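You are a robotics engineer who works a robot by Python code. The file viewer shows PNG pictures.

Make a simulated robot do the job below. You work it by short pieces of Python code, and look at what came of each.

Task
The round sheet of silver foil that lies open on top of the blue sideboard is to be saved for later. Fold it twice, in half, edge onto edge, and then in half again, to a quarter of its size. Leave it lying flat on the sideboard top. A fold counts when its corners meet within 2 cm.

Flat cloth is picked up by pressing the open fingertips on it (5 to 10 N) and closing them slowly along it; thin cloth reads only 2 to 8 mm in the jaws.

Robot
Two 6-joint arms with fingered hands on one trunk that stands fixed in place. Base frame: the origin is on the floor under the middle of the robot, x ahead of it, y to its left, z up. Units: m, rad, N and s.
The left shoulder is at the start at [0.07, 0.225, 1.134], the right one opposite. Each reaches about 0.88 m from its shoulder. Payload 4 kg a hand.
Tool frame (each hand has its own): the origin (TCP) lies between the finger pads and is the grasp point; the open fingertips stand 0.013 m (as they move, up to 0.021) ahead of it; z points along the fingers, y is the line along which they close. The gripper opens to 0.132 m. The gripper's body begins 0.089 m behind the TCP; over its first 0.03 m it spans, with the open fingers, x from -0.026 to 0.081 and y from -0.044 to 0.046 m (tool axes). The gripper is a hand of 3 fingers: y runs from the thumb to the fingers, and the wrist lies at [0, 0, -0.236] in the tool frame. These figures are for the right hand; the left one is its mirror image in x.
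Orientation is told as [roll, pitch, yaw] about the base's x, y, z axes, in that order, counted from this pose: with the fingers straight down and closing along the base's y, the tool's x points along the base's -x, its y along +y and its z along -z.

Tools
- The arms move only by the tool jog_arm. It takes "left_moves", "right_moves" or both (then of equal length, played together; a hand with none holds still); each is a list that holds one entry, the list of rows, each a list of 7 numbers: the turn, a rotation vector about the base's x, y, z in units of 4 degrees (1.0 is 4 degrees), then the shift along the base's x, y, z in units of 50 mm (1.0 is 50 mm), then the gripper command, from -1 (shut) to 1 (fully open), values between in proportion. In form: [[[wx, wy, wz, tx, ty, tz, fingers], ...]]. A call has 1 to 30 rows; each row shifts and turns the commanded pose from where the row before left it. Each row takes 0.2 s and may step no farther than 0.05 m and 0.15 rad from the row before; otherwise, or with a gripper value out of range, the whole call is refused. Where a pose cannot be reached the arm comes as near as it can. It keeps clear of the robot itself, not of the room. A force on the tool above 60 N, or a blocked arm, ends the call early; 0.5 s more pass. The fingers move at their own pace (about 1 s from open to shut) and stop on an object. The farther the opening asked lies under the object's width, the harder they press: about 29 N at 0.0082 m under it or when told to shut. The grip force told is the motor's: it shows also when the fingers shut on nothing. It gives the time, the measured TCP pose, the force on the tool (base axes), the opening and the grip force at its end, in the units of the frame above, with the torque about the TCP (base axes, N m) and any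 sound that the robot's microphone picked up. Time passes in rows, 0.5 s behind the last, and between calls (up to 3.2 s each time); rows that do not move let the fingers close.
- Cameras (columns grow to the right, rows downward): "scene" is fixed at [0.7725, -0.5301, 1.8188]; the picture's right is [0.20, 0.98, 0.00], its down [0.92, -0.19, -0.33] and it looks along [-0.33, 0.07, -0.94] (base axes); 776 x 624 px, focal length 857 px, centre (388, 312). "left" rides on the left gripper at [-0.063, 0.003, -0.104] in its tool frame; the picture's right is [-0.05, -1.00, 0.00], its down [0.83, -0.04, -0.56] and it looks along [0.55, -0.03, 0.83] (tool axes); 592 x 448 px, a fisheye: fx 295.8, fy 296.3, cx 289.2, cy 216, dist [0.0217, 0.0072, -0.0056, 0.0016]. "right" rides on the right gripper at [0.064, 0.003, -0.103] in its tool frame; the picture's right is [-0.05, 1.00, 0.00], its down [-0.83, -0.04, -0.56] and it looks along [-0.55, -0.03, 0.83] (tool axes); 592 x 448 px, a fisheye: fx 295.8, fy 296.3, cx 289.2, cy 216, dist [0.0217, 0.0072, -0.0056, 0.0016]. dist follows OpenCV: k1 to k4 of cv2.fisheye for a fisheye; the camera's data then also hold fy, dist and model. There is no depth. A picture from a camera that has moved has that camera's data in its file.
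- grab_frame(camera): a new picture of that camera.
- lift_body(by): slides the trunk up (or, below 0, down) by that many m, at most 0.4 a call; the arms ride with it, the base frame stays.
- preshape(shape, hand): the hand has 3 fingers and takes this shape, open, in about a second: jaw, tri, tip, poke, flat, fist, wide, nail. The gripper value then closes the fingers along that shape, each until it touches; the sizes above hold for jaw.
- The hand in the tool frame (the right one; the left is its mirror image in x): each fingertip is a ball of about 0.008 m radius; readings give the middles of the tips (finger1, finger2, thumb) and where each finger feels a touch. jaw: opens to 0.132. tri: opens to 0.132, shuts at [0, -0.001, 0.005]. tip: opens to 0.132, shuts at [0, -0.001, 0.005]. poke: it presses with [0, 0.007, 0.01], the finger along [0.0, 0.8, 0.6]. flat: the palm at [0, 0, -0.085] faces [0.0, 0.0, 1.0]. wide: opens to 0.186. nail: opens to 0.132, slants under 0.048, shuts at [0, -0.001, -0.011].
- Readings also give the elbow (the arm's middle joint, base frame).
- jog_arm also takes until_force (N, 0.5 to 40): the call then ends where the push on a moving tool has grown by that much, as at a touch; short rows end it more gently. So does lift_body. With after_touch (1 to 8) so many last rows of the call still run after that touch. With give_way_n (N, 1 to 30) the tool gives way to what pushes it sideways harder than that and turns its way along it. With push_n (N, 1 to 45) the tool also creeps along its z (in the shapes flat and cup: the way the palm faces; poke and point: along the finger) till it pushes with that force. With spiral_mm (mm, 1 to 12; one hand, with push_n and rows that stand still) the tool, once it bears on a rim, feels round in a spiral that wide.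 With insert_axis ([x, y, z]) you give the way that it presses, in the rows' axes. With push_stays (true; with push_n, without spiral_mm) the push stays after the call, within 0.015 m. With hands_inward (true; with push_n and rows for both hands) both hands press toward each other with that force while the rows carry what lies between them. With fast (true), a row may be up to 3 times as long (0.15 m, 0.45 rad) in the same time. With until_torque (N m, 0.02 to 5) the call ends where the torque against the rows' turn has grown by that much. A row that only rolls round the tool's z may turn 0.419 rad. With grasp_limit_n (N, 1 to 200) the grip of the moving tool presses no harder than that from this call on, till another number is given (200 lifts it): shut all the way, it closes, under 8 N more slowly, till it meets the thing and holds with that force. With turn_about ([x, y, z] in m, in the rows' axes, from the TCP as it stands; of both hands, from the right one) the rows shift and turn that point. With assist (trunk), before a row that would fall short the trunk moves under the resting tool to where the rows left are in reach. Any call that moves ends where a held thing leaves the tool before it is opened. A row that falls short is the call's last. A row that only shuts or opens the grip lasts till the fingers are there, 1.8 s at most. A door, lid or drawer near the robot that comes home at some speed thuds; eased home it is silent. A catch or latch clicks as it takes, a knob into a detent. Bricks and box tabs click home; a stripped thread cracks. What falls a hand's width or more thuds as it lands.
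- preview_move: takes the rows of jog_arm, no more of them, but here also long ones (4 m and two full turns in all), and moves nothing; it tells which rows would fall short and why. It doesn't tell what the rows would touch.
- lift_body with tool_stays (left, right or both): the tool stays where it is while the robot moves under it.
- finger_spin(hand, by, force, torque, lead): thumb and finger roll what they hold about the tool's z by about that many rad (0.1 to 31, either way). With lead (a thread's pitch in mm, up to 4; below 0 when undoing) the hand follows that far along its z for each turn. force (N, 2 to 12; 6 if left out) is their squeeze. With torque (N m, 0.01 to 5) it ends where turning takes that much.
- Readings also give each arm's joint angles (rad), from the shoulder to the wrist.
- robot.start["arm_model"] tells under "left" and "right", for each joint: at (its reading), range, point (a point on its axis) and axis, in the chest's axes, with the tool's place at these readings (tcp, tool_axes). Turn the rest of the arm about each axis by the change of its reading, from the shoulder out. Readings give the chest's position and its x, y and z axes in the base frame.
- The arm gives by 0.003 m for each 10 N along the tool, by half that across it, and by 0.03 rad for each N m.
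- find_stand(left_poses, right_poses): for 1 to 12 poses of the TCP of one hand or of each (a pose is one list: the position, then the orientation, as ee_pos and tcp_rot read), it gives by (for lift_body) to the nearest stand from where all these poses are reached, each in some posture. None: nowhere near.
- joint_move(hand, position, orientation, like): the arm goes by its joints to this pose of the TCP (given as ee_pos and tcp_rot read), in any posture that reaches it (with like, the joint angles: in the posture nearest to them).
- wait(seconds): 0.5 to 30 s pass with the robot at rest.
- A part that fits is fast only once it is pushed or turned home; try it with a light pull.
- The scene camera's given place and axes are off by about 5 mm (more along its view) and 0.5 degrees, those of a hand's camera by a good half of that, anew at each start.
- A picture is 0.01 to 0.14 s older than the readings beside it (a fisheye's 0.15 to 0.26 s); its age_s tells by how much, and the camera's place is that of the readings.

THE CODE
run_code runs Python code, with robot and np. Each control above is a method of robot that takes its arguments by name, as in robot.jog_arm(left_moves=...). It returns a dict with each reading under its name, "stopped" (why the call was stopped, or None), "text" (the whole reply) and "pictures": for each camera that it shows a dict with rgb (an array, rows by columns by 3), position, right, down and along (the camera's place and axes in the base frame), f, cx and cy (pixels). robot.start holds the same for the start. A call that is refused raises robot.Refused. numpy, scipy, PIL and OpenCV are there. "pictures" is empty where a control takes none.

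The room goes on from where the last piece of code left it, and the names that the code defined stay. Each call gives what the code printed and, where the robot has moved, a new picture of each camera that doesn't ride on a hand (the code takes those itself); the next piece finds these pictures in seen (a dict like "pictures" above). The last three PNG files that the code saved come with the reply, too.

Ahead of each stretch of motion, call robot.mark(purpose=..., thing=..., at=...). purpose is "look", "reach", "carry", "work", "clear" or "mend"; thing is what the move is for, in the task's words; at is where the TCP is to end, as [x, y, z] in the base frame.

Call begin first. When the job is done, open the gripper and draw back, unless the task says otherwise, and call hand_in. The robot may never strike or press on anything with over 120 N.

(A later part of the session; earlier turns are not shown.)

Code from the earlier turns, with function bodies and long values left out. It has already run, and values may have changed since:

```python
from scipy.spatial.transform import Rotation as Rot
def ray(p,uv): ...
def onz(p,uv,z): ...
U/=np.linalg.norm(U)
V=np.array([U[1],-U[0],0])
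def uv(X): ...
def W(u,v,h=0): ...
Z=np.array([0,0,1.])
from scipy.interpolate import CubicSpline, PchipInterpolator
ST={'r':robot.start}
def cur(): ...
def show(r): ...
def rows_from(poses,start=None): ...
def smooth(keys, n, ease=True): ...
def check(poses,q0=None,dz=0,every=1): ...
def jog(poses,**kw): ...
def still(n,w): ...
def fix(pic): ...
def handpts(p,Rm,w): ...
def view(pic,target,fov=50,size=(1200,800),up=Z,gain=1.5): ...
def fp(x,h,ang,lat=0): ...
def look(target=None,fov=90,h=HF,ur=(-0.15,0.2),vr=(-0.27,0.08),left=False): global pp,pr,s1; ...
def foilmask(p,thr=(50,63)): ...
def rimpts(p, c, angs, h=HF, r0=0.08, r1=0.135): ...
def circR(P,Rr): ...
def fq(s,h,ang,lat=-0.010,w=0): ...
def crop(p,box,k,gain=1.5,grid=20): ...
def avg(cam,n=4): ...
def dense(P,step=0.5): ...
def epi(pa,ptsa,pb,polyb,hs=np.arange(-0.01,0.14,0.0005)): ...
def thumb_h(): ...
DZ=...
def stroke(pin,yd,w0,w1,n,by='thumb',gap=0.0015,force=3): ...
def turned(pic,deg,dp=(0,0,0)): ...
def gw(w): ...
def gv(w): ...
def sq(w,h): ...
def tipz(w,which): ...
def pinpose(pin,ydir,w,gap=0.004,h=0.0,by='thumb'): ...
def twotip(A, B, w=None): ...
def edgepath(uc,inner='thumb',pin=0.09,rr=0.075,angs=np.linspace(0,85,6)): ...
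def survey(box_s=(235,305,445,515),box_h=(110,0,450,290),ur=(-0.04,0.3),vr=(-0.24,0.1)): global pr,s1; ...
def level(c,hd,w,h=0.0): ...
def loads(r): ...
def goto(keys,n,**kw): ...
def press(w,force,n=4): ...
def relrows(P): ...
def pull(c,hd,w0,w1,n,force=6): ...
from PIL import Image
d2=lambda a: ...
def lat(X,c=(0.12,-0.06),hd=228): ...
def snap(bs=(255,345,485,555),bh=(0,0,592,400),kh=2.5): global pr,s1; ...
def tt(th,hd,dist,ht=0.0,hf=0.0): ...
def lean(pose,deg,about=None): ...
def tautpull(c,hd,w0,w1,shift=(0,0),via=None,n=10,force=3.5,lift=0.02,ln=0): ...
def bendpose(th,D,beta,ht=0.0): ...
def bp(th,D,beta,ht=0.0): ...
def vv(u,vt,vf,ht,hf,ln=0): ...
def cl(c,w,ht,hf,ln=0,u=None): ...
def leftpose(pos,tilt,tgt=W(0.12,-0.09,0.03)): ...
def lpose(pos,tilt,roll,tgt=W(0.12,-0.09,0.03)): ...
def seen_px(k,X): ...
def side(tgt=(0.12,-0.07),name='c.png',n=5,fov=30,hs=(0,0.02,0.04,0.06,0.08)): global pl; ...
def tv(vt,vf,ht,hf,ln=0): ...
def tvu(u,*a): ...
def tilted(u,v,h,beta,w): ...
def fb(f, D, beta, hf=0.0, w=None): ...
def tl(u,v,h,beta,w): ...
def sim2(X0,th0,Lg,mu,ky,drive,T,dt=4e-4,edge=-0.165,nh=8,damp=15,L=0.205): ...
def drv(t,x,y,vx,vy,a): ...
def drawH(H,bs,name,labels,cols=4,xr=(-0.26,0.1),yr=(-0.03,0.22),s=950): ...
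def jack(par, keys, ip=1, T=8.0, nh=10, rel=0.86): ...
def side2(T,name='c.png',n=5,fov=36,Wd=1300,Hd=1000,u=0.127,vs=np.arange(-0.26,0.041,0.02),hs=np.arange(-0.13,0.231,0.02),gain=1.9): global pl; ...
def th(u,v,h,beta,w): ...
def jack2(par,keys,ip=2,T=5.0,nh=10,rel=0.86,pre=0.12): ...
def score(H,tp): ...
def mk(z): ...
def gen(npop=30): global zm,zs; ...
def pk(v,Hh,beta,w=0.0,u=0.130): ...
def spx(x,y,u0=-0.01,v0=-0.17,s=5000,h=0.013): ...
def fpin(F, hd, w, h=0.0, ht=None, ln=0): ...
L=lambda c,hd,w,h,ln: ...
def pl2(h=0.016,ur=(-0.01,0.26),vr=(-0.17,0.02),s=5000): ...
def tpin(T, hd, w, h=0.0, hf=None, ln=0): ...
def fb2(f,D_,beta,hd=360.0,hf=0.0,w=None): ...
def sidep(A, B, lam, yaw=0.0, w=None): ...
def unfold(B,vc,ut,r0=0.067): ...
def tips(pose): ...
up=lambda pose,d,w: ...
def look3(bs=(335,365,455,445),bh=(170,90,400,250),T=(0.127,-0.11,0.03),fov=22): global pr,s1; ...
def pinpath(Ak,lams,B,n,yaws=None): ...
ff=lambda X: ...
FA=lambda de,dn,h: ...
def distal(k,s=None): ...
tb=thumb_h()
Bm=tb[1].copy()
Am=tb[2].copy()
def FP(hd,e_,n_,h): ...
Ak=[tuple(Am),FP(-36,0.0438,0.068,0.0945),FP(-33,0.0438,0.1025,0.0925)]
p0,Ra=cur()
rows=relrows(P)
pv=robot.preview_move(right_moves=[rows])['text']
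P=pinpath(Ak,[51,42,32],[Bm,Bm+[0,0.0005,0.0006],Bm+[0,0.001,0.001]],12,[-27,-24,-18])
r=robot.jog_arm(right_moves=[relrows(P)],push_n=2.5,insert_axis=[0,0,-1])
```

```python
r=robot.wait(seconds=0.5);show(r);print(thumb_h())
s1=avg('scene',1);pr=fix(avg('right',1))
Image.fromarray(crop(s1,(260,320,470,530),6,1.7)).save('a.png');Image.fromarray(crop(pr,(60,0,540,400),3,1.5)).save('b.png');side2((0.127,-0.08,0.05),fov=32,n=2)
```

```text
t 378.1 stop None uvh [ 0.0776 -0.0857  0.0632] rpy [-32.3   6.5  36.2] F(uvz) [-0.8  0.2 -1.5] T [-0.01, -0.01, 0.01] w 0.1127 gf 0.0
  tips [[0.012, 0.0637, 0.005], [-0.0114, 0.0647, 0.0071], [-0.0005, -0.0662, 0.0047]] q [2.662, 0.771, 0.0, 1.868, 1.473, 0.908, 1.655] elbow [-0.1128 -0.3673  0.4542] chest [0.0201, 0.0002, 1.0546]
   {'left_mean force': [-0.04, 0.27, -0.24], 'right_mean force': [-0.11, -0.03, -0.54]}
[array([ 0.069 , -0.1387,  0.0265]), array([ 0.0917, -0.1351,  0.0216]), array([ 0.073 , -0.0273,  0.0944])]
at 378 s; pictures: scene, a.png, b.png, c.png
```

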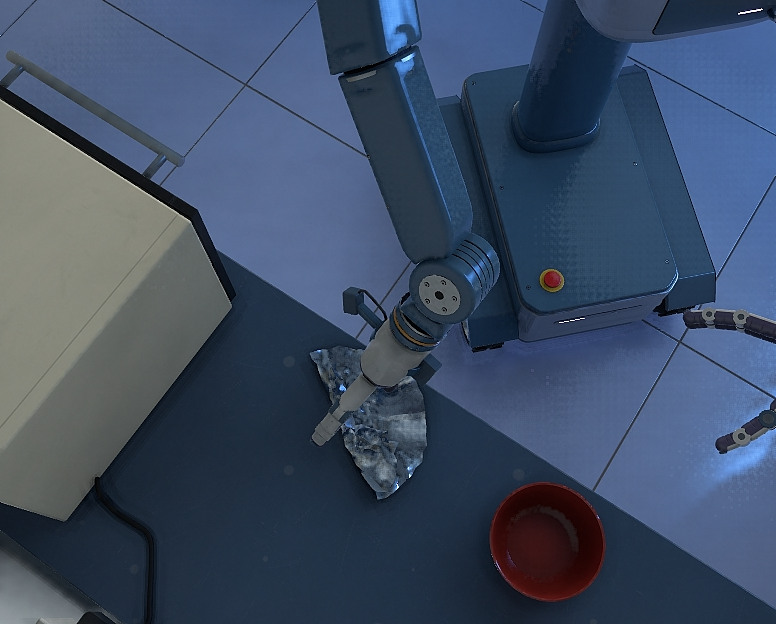

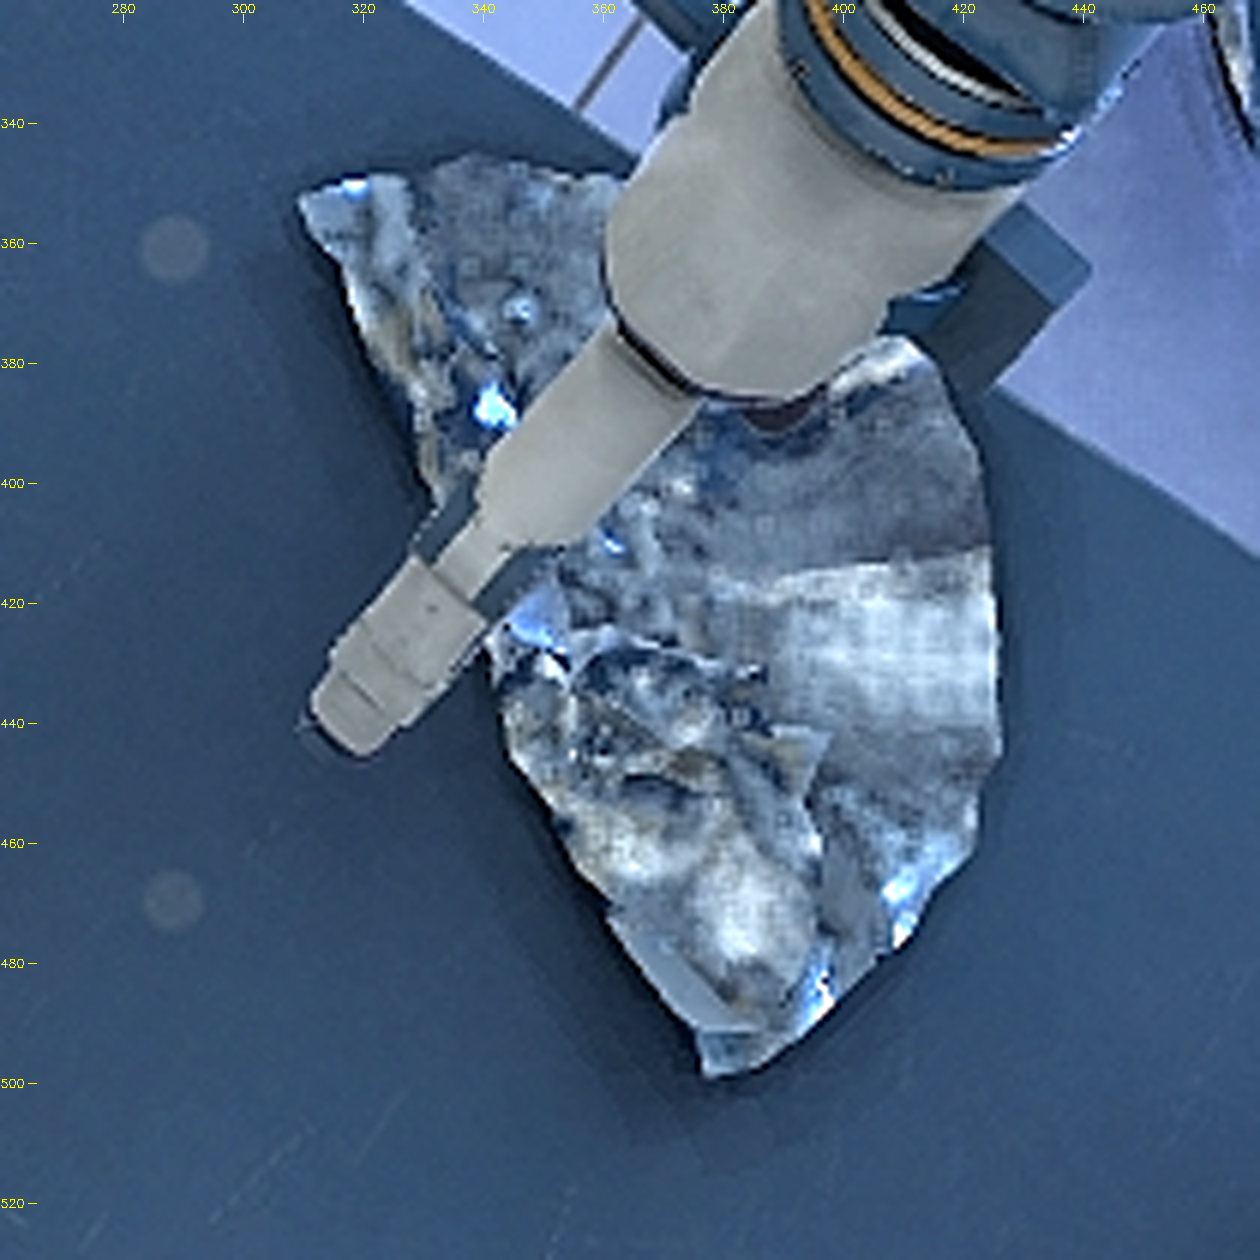

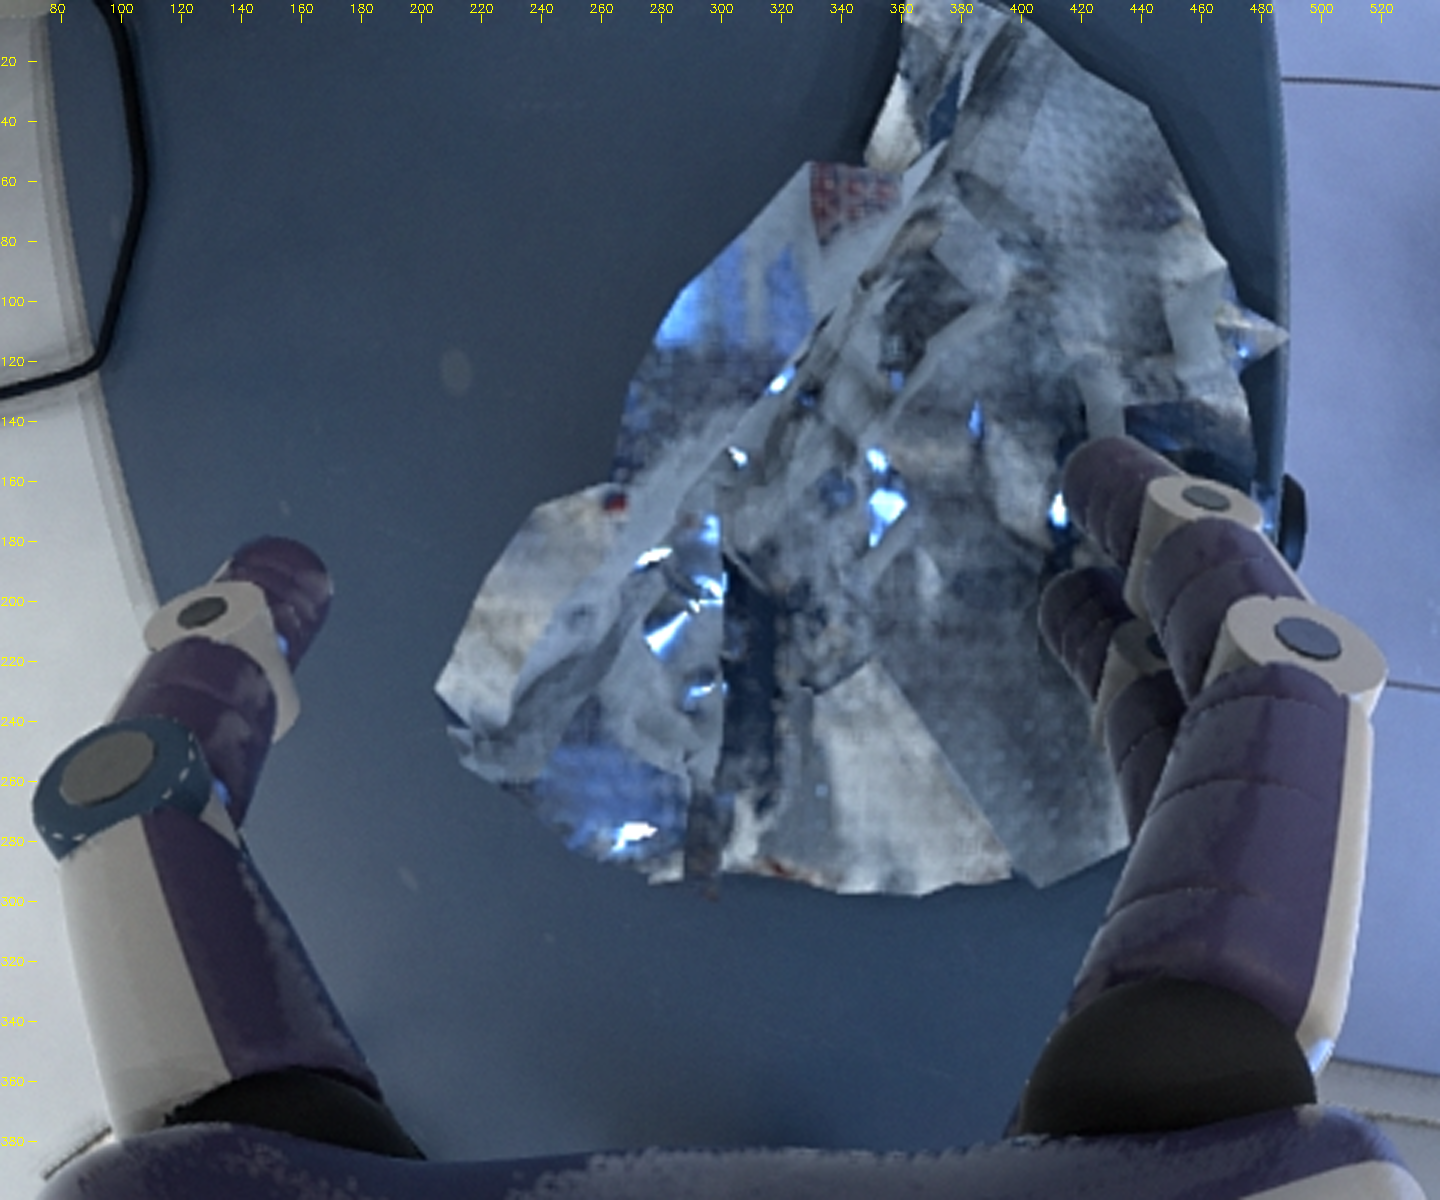

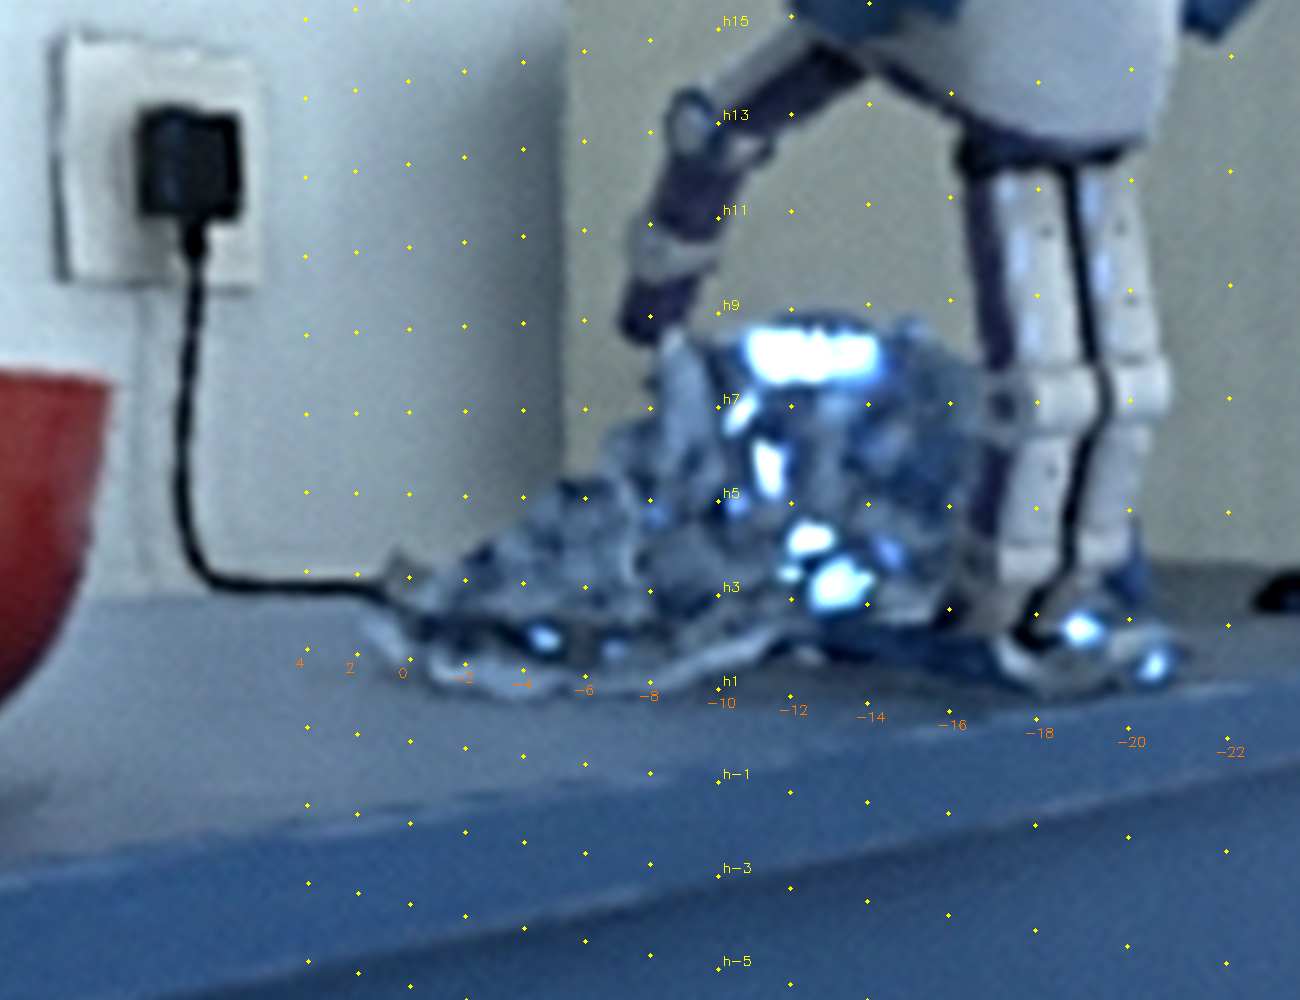

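```python
s1=avg('scene',4);pr=fix(avg('right',4))
ce=uv(onz(s1,np.array([(309.5,353),(377,498)]),0.79+0.018)-0.005*V)
e=(ce[1]-ce[0])[:2];Lc=np.linalg.norm(e);e/=Lc;nn=np.array([-e[1],e[0]]);cm=ce.mean(0)[:2];print(ce,Lc,np.degrees(np.arctan2(nn[0],nn[1])),cm)
fc=lambda X:np.round([(np.array(X[:2])-cm)@e,(np.array(X[:2])-cm)@nn,X[2]],4)
print([fc(t) for t in thumb_h()])
def tri(pa,a,pb,b,off=-0.005):
    o1=np.array(pa['position'])+off*V;d1=ray(pa,np.array([a],float))[0];o2=np.array(pb['position']);d2_=ray(pb,np.array([b],float))[0]
    t=np.linalg.lstsq(np.c_[d1,-d2_],o2-o1,rcond=None)[0];A=o1+t[0]*d1;B=o2+t[1]*d2_;return uv((A+B)/2)[0],np.linalg.norm(A-B)
# U rim in the hand picture, put on the upright plane through the crease
o2=np.array(pr['position']);N3=nn[0]*U+nn[1]*V;C3=W(cm[0],cm[1],0.015)
for px in [(330,54),(300,80),(281,100),(268,130),(263,161),(238,169),(218,198),(205,229)]:
    d=ray(pr,np.array([px],float))[0]
    print(px,[fc(uv(o2+d*(((C3-o2)@N3+k)/(d@N3)))[0]) for k in (0,-0.015)])
pl2(0.016,(-0.04,0.24),(-0.18,0.06),4500)
```

```text
[[-0.0108 -0.1171  0.018 ]
 [ 0.1566 -0.0176  0.018 ]] 0.19473831158762775 -30.726602304109118 [ 0.0729  -0.06735]
[array([-0.0398, -0.0593,  0.0265]), array([-0.0185, -0.0678,  0.0216]), array([0.0205, 0.0344, 0.0944])]
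(330, 54) [array([-0.0573,  0.    ,  0.0439]), array([-0.0613, -0.015 ,  0.077 ])]
(300, 80) [array([-0.0459, -0.    ,  0.0594]), array([-0.0532, -0.015 ,  0.0879])]
(281, 100) [array([-0.0383,  0.    ,  0.0674]), array([-0.0479, -0.015 ,  0.0935])]
(268, 130) [array([-0.0263, -0.    ,  0.0691]), array([-0.0395, -0.015 ,  0.0947])]
(263, 161) [array([-0.0111, -0.    ,  0.065 ]), array([-0.0288, -0.015 ,  0.0918])]
(238, 169) [array([-0.0124,  0.    ,  0.0806]), array([-0.0298, -0.0151,  0.1028])]
(218, 198) [array([-0.0022, -0.    ,  0.0881]), array([-0.0226, -0.015 ,  0.1081])]
(205, 229) [array([ 0.0119, -0.    ,  0.0918]), array([-0.0126, -0.015 ,  0.1107])]
at 378 s; pictures: a.png, b.png
```

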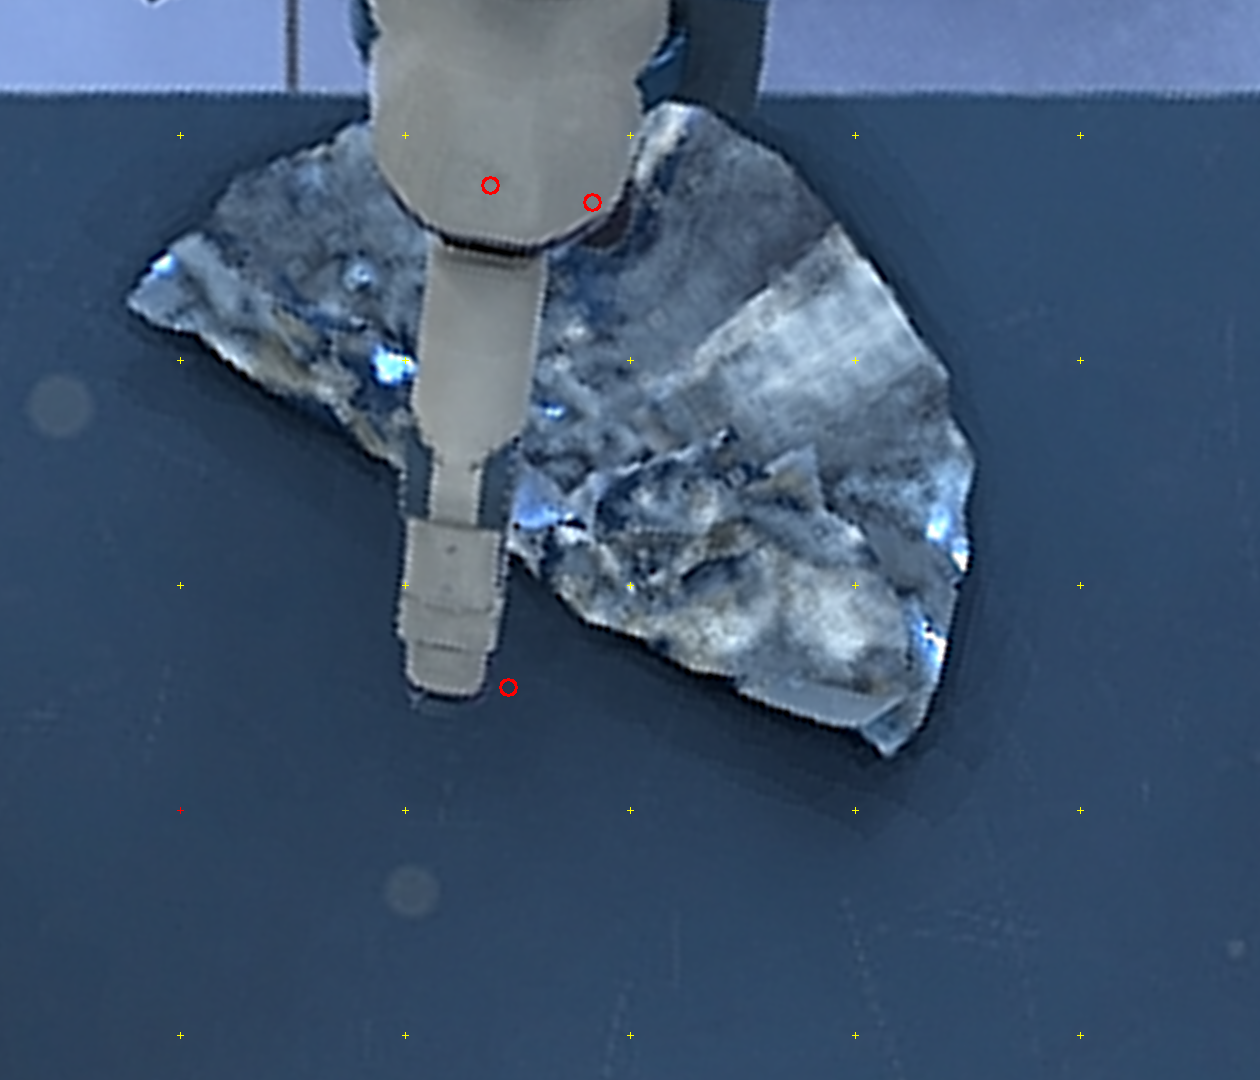

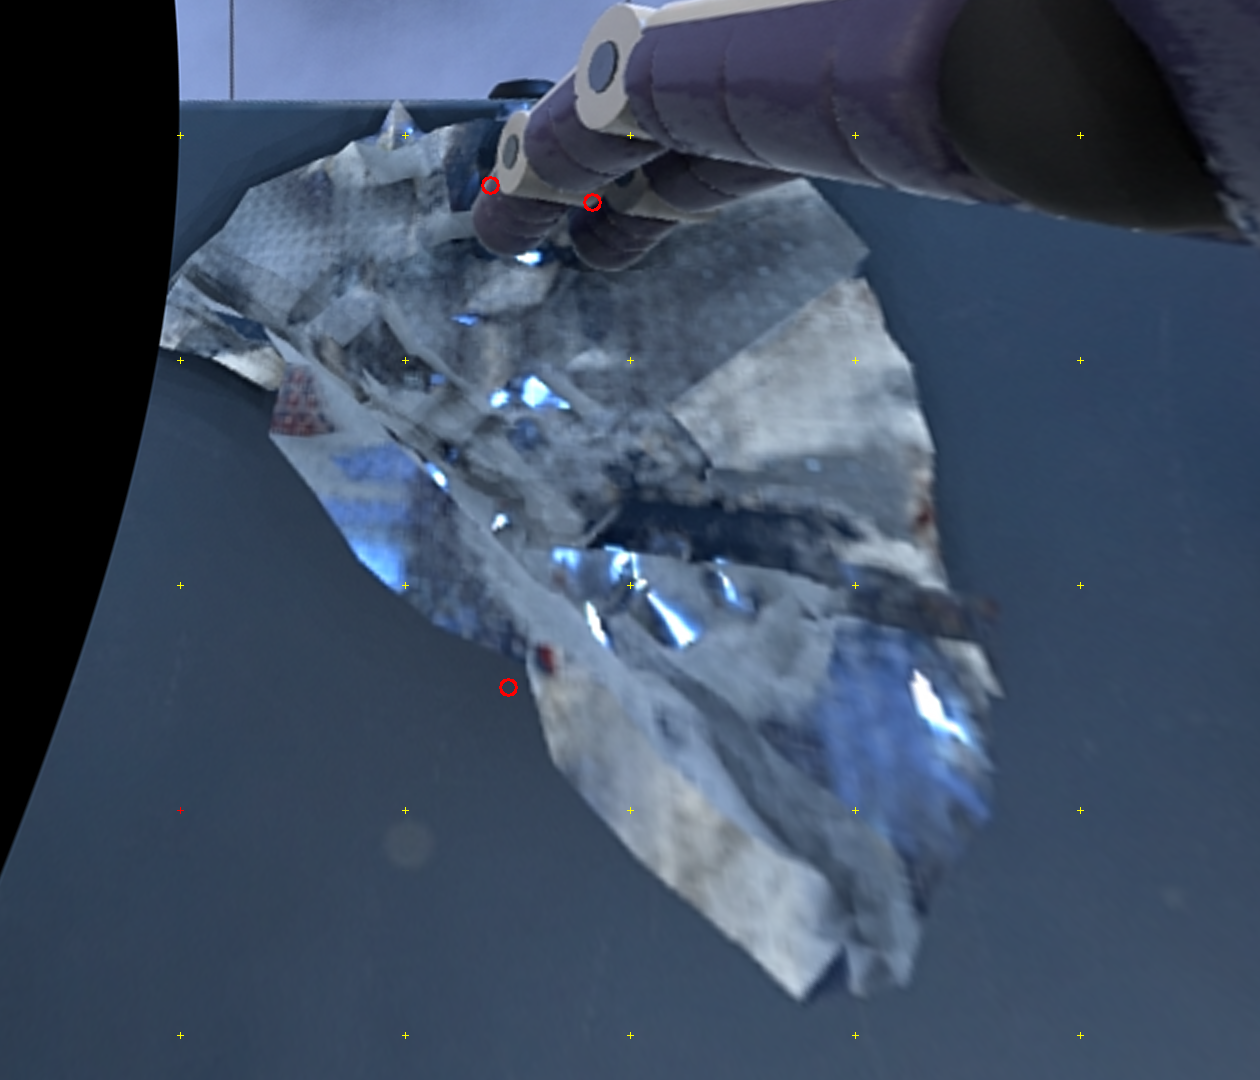

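```python
FC=lambda e_,n_,h:W(*(cm+e_*e+n_*nn),h)
def two(A,B,w=None,ln=0):
    p,Rm,w_=twotip(FC(*A),FC(*B));return lean((p,Rm,w_ if w is None else w),ln)
p0,Ra=cur()
K1=(p0+0.022*Z,Ra,0.115)
K2=two((0.014,0.0,0.122),(-0.006,-0.074,0.058))
K3=two((0.008,-0.027,0.108),(0.004,-0.072,0.060))
K4=two((0.008,-0.025,0.082),(0.005,-0.070,0.033));K5=two((0.008,-0.024,0.0705),(0.005,-0.070,0.0212))
print([round(k[2],4) for k in (K2,K3,K4,K5)])
K3=(K3[0],K3[1],K5[2]-0.004);K4=(K4[0],K4[1],K5[2])
P=smooth([(p0,Ra,0.115),K1],2,ease=False)+smooth([K1,K2,K3],8,ease=False)+smooth([K3,K4,K5],6)
arc=[(-0.024,0.0705),(0.0,0.074),(0.025,0.068),(0.046,0.052),(0.057,0.034),(0.063,0.0205)]
def arcpath(n=18):
    t=np.linspace(0,1,n+1);s=np.linspace(0,1,len(arc));A=PchipInterpolator(s,np.array(arc))(t)
    return [two((0.008,a[0],a[1]),(0.005,-0.070+0.005*x,0.0200)) for a,x in zip(A,t)]
Q=arcpath();check(P+Q,dz=DZ,every=4)
pv=robot.preview_move(right_moves=[rows_from(P+Q[2::3]) if False else rows_from(P)])['text'];print(pv)
print(robot.preview_move(right_moves=[rows_from(P[1::2]+Q[1:]) if False else [list(np.r_[Rot.from_matrix(b[1]@a[1].T).as_rotvec()/np.radians(4),(b[0]-a[0])/0.05,gv(b[2])]) for a,b in zip([(p0,Ra)]+P[1::2]+Q[1:-1],P[1::2]+Q[1:])]])['text'])
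```

```text
[0.0819, 0.0479, 0.0486, 0.0495]
0 [ 0.0776 -0.0857  0.0742] [2.69 0.77 1.87 1.5  0.92 1.63] err 0.0 0.0 elb [-0.1  -0.36  0.46] wr [ 0.12 -0.21  0.27] oven 0.221
4 [ 0.0928 -0.0968  0.0928] [2.72 0.7  1.95 1.42 0.93 1.9 ] err 0.0 0.0 elb [-0.08 -0.37  0.47] wr [ 0.13 -0.24  0.28] oven 0.237
8 [ 0.1034 -0.1077  0.0899] [2.62 0.5  1.97 1.42 0.94 2.23] err 0.0 0.0 elb [-0.02 -0.38  0.49] wr [ 0.17 -0.26  0.26] oven 0.26
12 [ 0.1043 -0.108   0.0679] [2.52 0.43 1.95 1.41 0.94 2.36] err 0.0 0.0 elb [ 0.01 -0.37  0.48] wr [ 0.18 -0.26  0.23] oven 0.265
16 [ 0.1039 -0.1072  0.0482] [2.46 0.42 1.94 1.38 0.93 2.43] err 0.0 0.0 elb [ 0.03 -0.36  0.47] wr [ 0.18 -0.26  0.21] oven 0.265
20 [ 0.0966 -0.0947  0.0504] [2.52 0.55 1.83 1.58 0.88 2.12] err 0.0 0.0 elb [-0.02 -0.36  0.47] wr [ 0.16 -0.22  0.24] oven 0.251
24 [ 0.0889 -0.0817  0.0467] [2.53 0.66 1.67 1.87 0.86 1.75] err 0.0 0.0 elb [-0.05 -0.35  0.45] wr [ 0.14 -0.17  0.26] oven 0.229
28 [ 0.0831 -0.0718  0.0372] [2.48 0.73 1.48 2.21 0.91 1.38] err 0.0 0.0 elb [-0.06 -0.33  0.43] wr [ 0.11 -0.11  0.27] oven 0.194
32 [ 0.08   -0.0665  0.028 ] [2.39 0.75 1.31 2.47 0.99 1.12] err 0.0 0.0 elb [-0.05 -0.32  0.41] wr [ 0.09 -0.08  0.26] oven 0.172
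34 [ 0.079  -0.0649  0.0245] [2.35 0.75 1.24 2.57 1.03 1.04] err 0.0 0.0 elb [-0.05 -0.32  0.4 ] wr [ 0.08 -0.06  0.26] oven 0.165
every row is in reach
right fingertips at the last pose, as now bent (base frame): [[0.516, -0.451, 0.789], [0.538, -0.444, 0.788], [0.555, -0.533, 0.883]]
every row is in reach
right fingertips at the last pose, as now bent (base frame): [[0.523, -0.476, 0.81], [0.546, -0.468, 0.809], [0.569, -0.598, 0.81]]
at 378 s; pictures: scene
```

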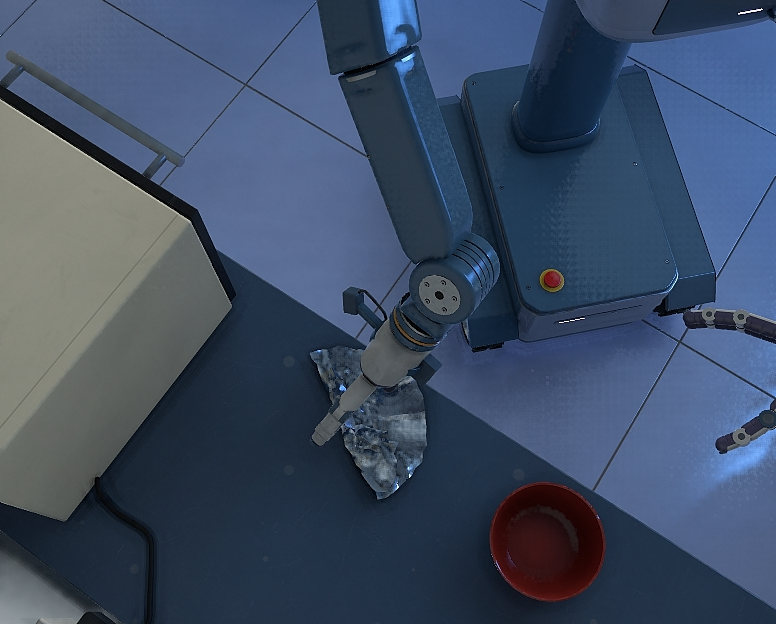

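```python
robot.mark(purpose="mend",thing="silver foil",at=[float(x) for x in P[-1][0]])
r=jog(P+[P[-1]]*2);ST['w']=P[-1][2];print([fc(t) for t in thumb_h()],r.get('right_mean force'));look3(bs=(260,320,470,530),bh=(60,0,540,400),T=(0.127,-0.09,0.05),fov=32)
```

```text
t 381.7 stop None uvh [ 0.1037 -0.1059  0.0469] rpy [-45.7   0.1  18. ] F(uvz) [-0.1  0.2 -0.2] T [0.02, 0.01, 0.0] w 0.05 gf 0.2
  tips [[0.0118, 0.0317, 0.0055], [-0.0114, 0.0332, 0.005], [0.0001, -0.0331, 0.0044]] q [2.468, 0.436, 0.0, 1.932, 1.381, 0.925, 2.405] elbow [ 0.0045 -0.3777  0.4745] chest [0.0202, 0.0002, 1.0546]
   {'left_mean force': [0.1, 0.21, -0.43], 'right_mean force': [-0.07, -0.18, -0.38], "right joints allow a turn about the tool's z of": [0.524, -5.236]}
[array([-0.0064, -0.0662,  0.0204]), array([ 0.0167, -0.0692,  0.0196]), array([ 0.0086, -0.0227,  0.0675])] [-0.07, -0.18, -0.38]
at 382 s; pictures: scene, a.png, b.png, c.png
```

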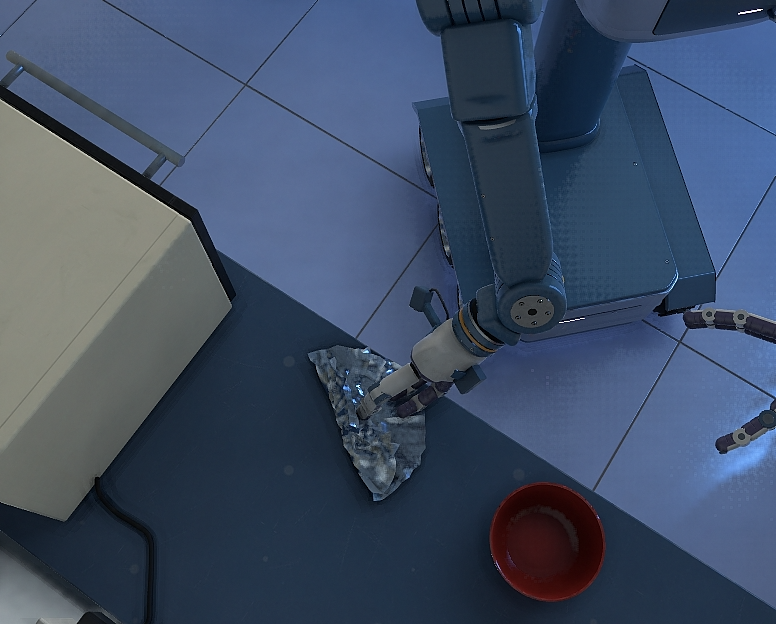

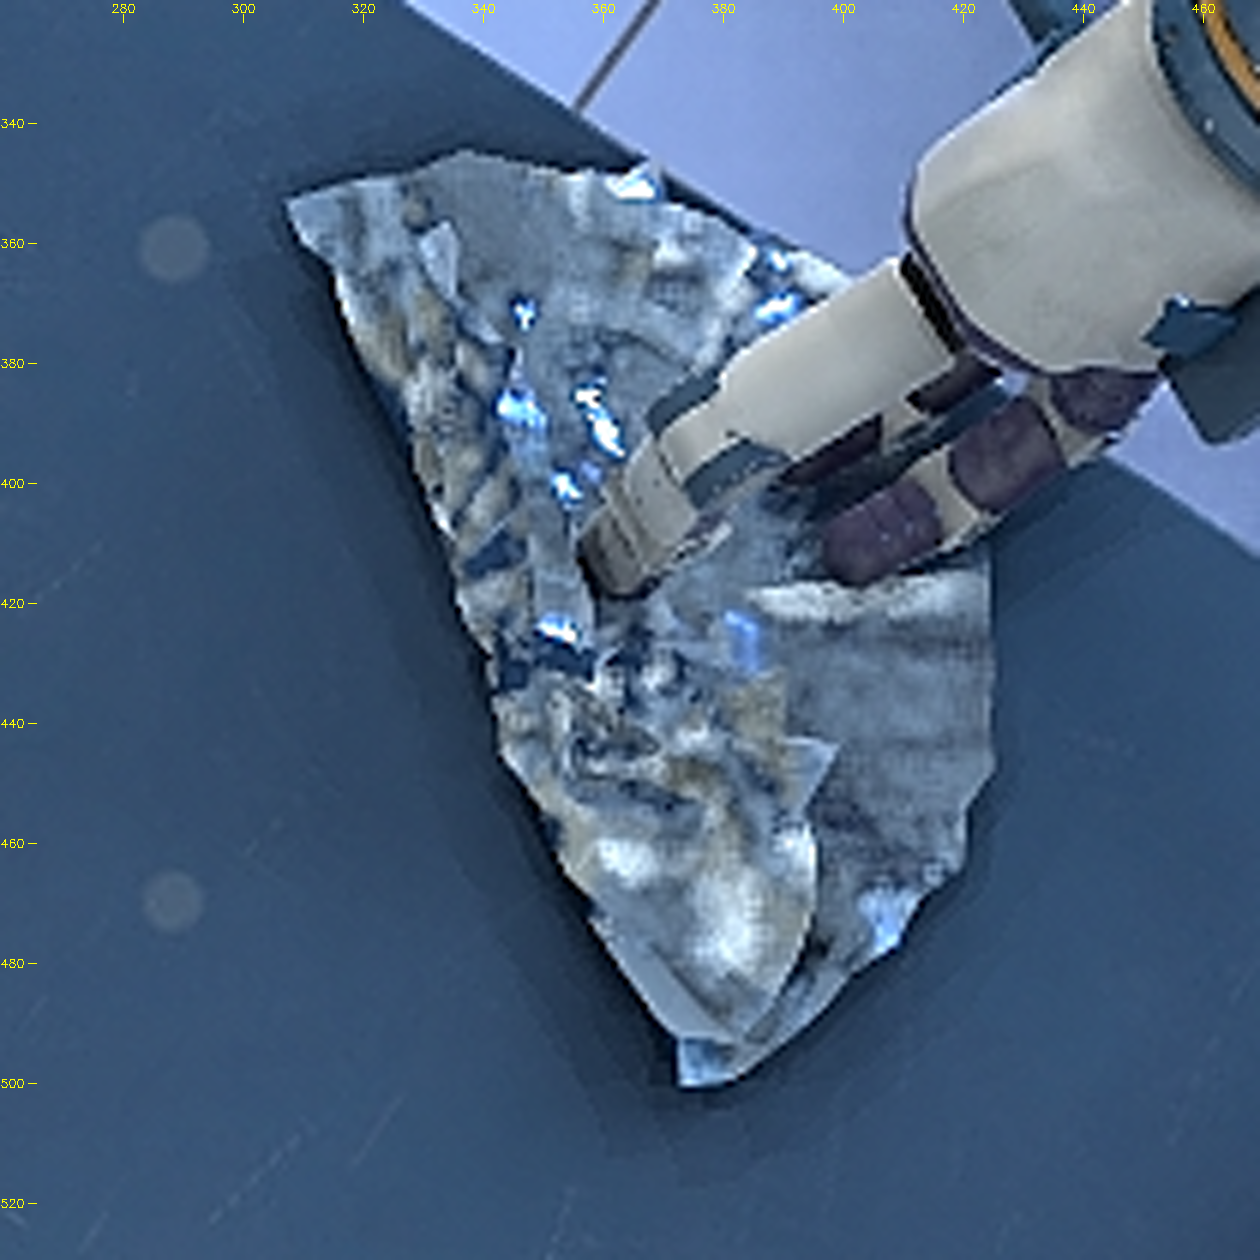

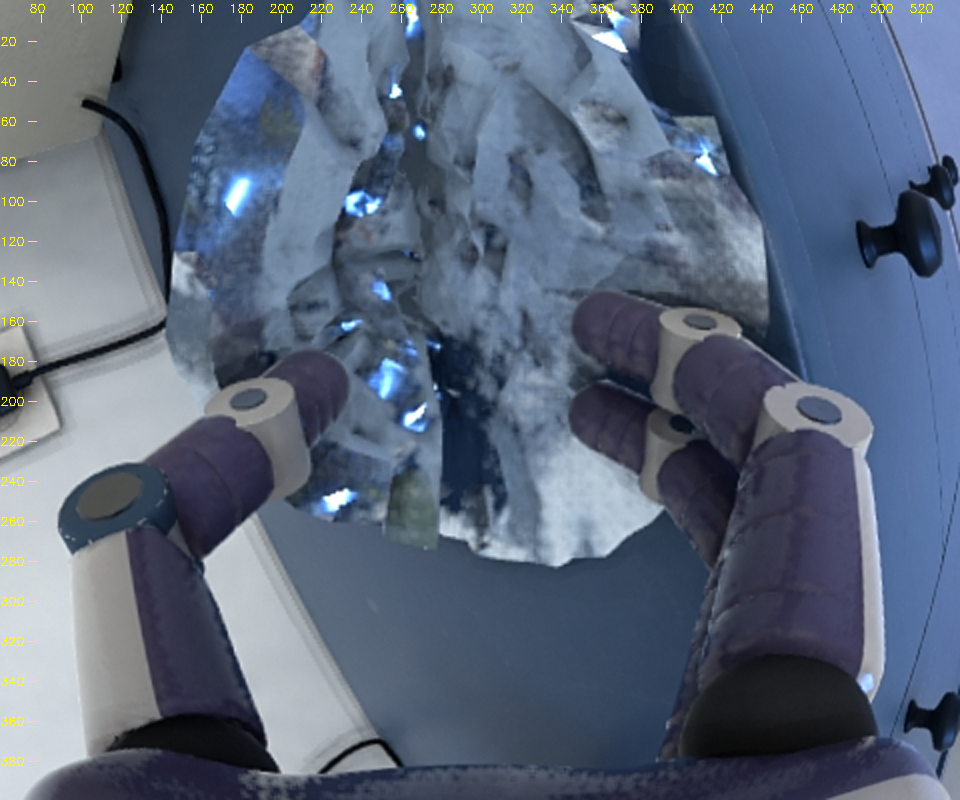

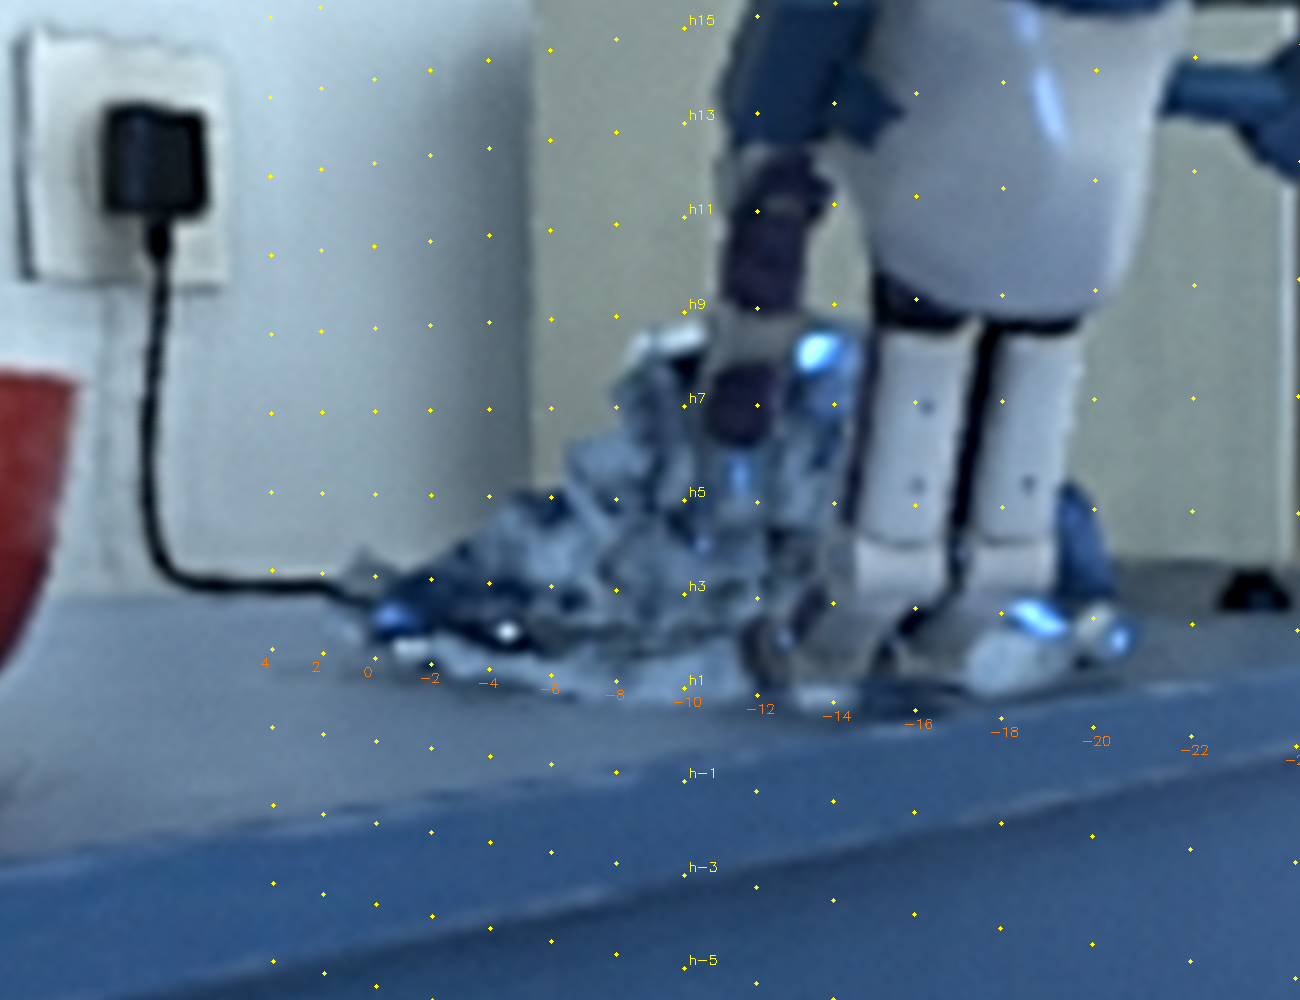

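```python
Q=arcpath(18)
robot.mark(purpose="mend",thing="silver foil",at=[float(x) for x in Q[-1][0]])
r=robot.jog_arm(right_moves=[still(3,ST['w'])+relrows(Q)],push_n=2.2,insert_axis=[0,0,-1]);show(r);ST['w']=Q[-1][2]
print([fc(t) for t in thumb_h()]);look3(bs=(230,320,470,560),bh=(60,0,540,400),T=(0.10,-0.07,0.04),fov=32)
```

```text
t 386.3 stop None uvh [ 0.0786 -0.0651  0.0236] rpy [ 1.4 -0.1 15.4] F(uvz) [-0.9 -1.3  2.7] T [-0.18, -0.02, 0.0] w 0.1093 gf 0.2
  tips [[0.0125, 0.0626, 0.0053], [-0.012, 0.0629, 0.0049], [0.0008, -0.0655, 0.004]] q [2.342, 0.754, 0.0, 1.216, 2.59, 1.045, 1.012] elbow [-0.0661 -0.3302  0.4061] chest [0.0197, 0.0006, 1.0546]
   {"right joints allow a turn about the tool's z of": [1.92, -3.84]}
[array([-0.0081, -0.0633,  0.0198]), array([ 0.0164, -0.0642,  0.0202]), array([0.0069, 0.0645, 0.018 ])]
at 386 s; pictures: scene, a.png, b.png, c.png
```

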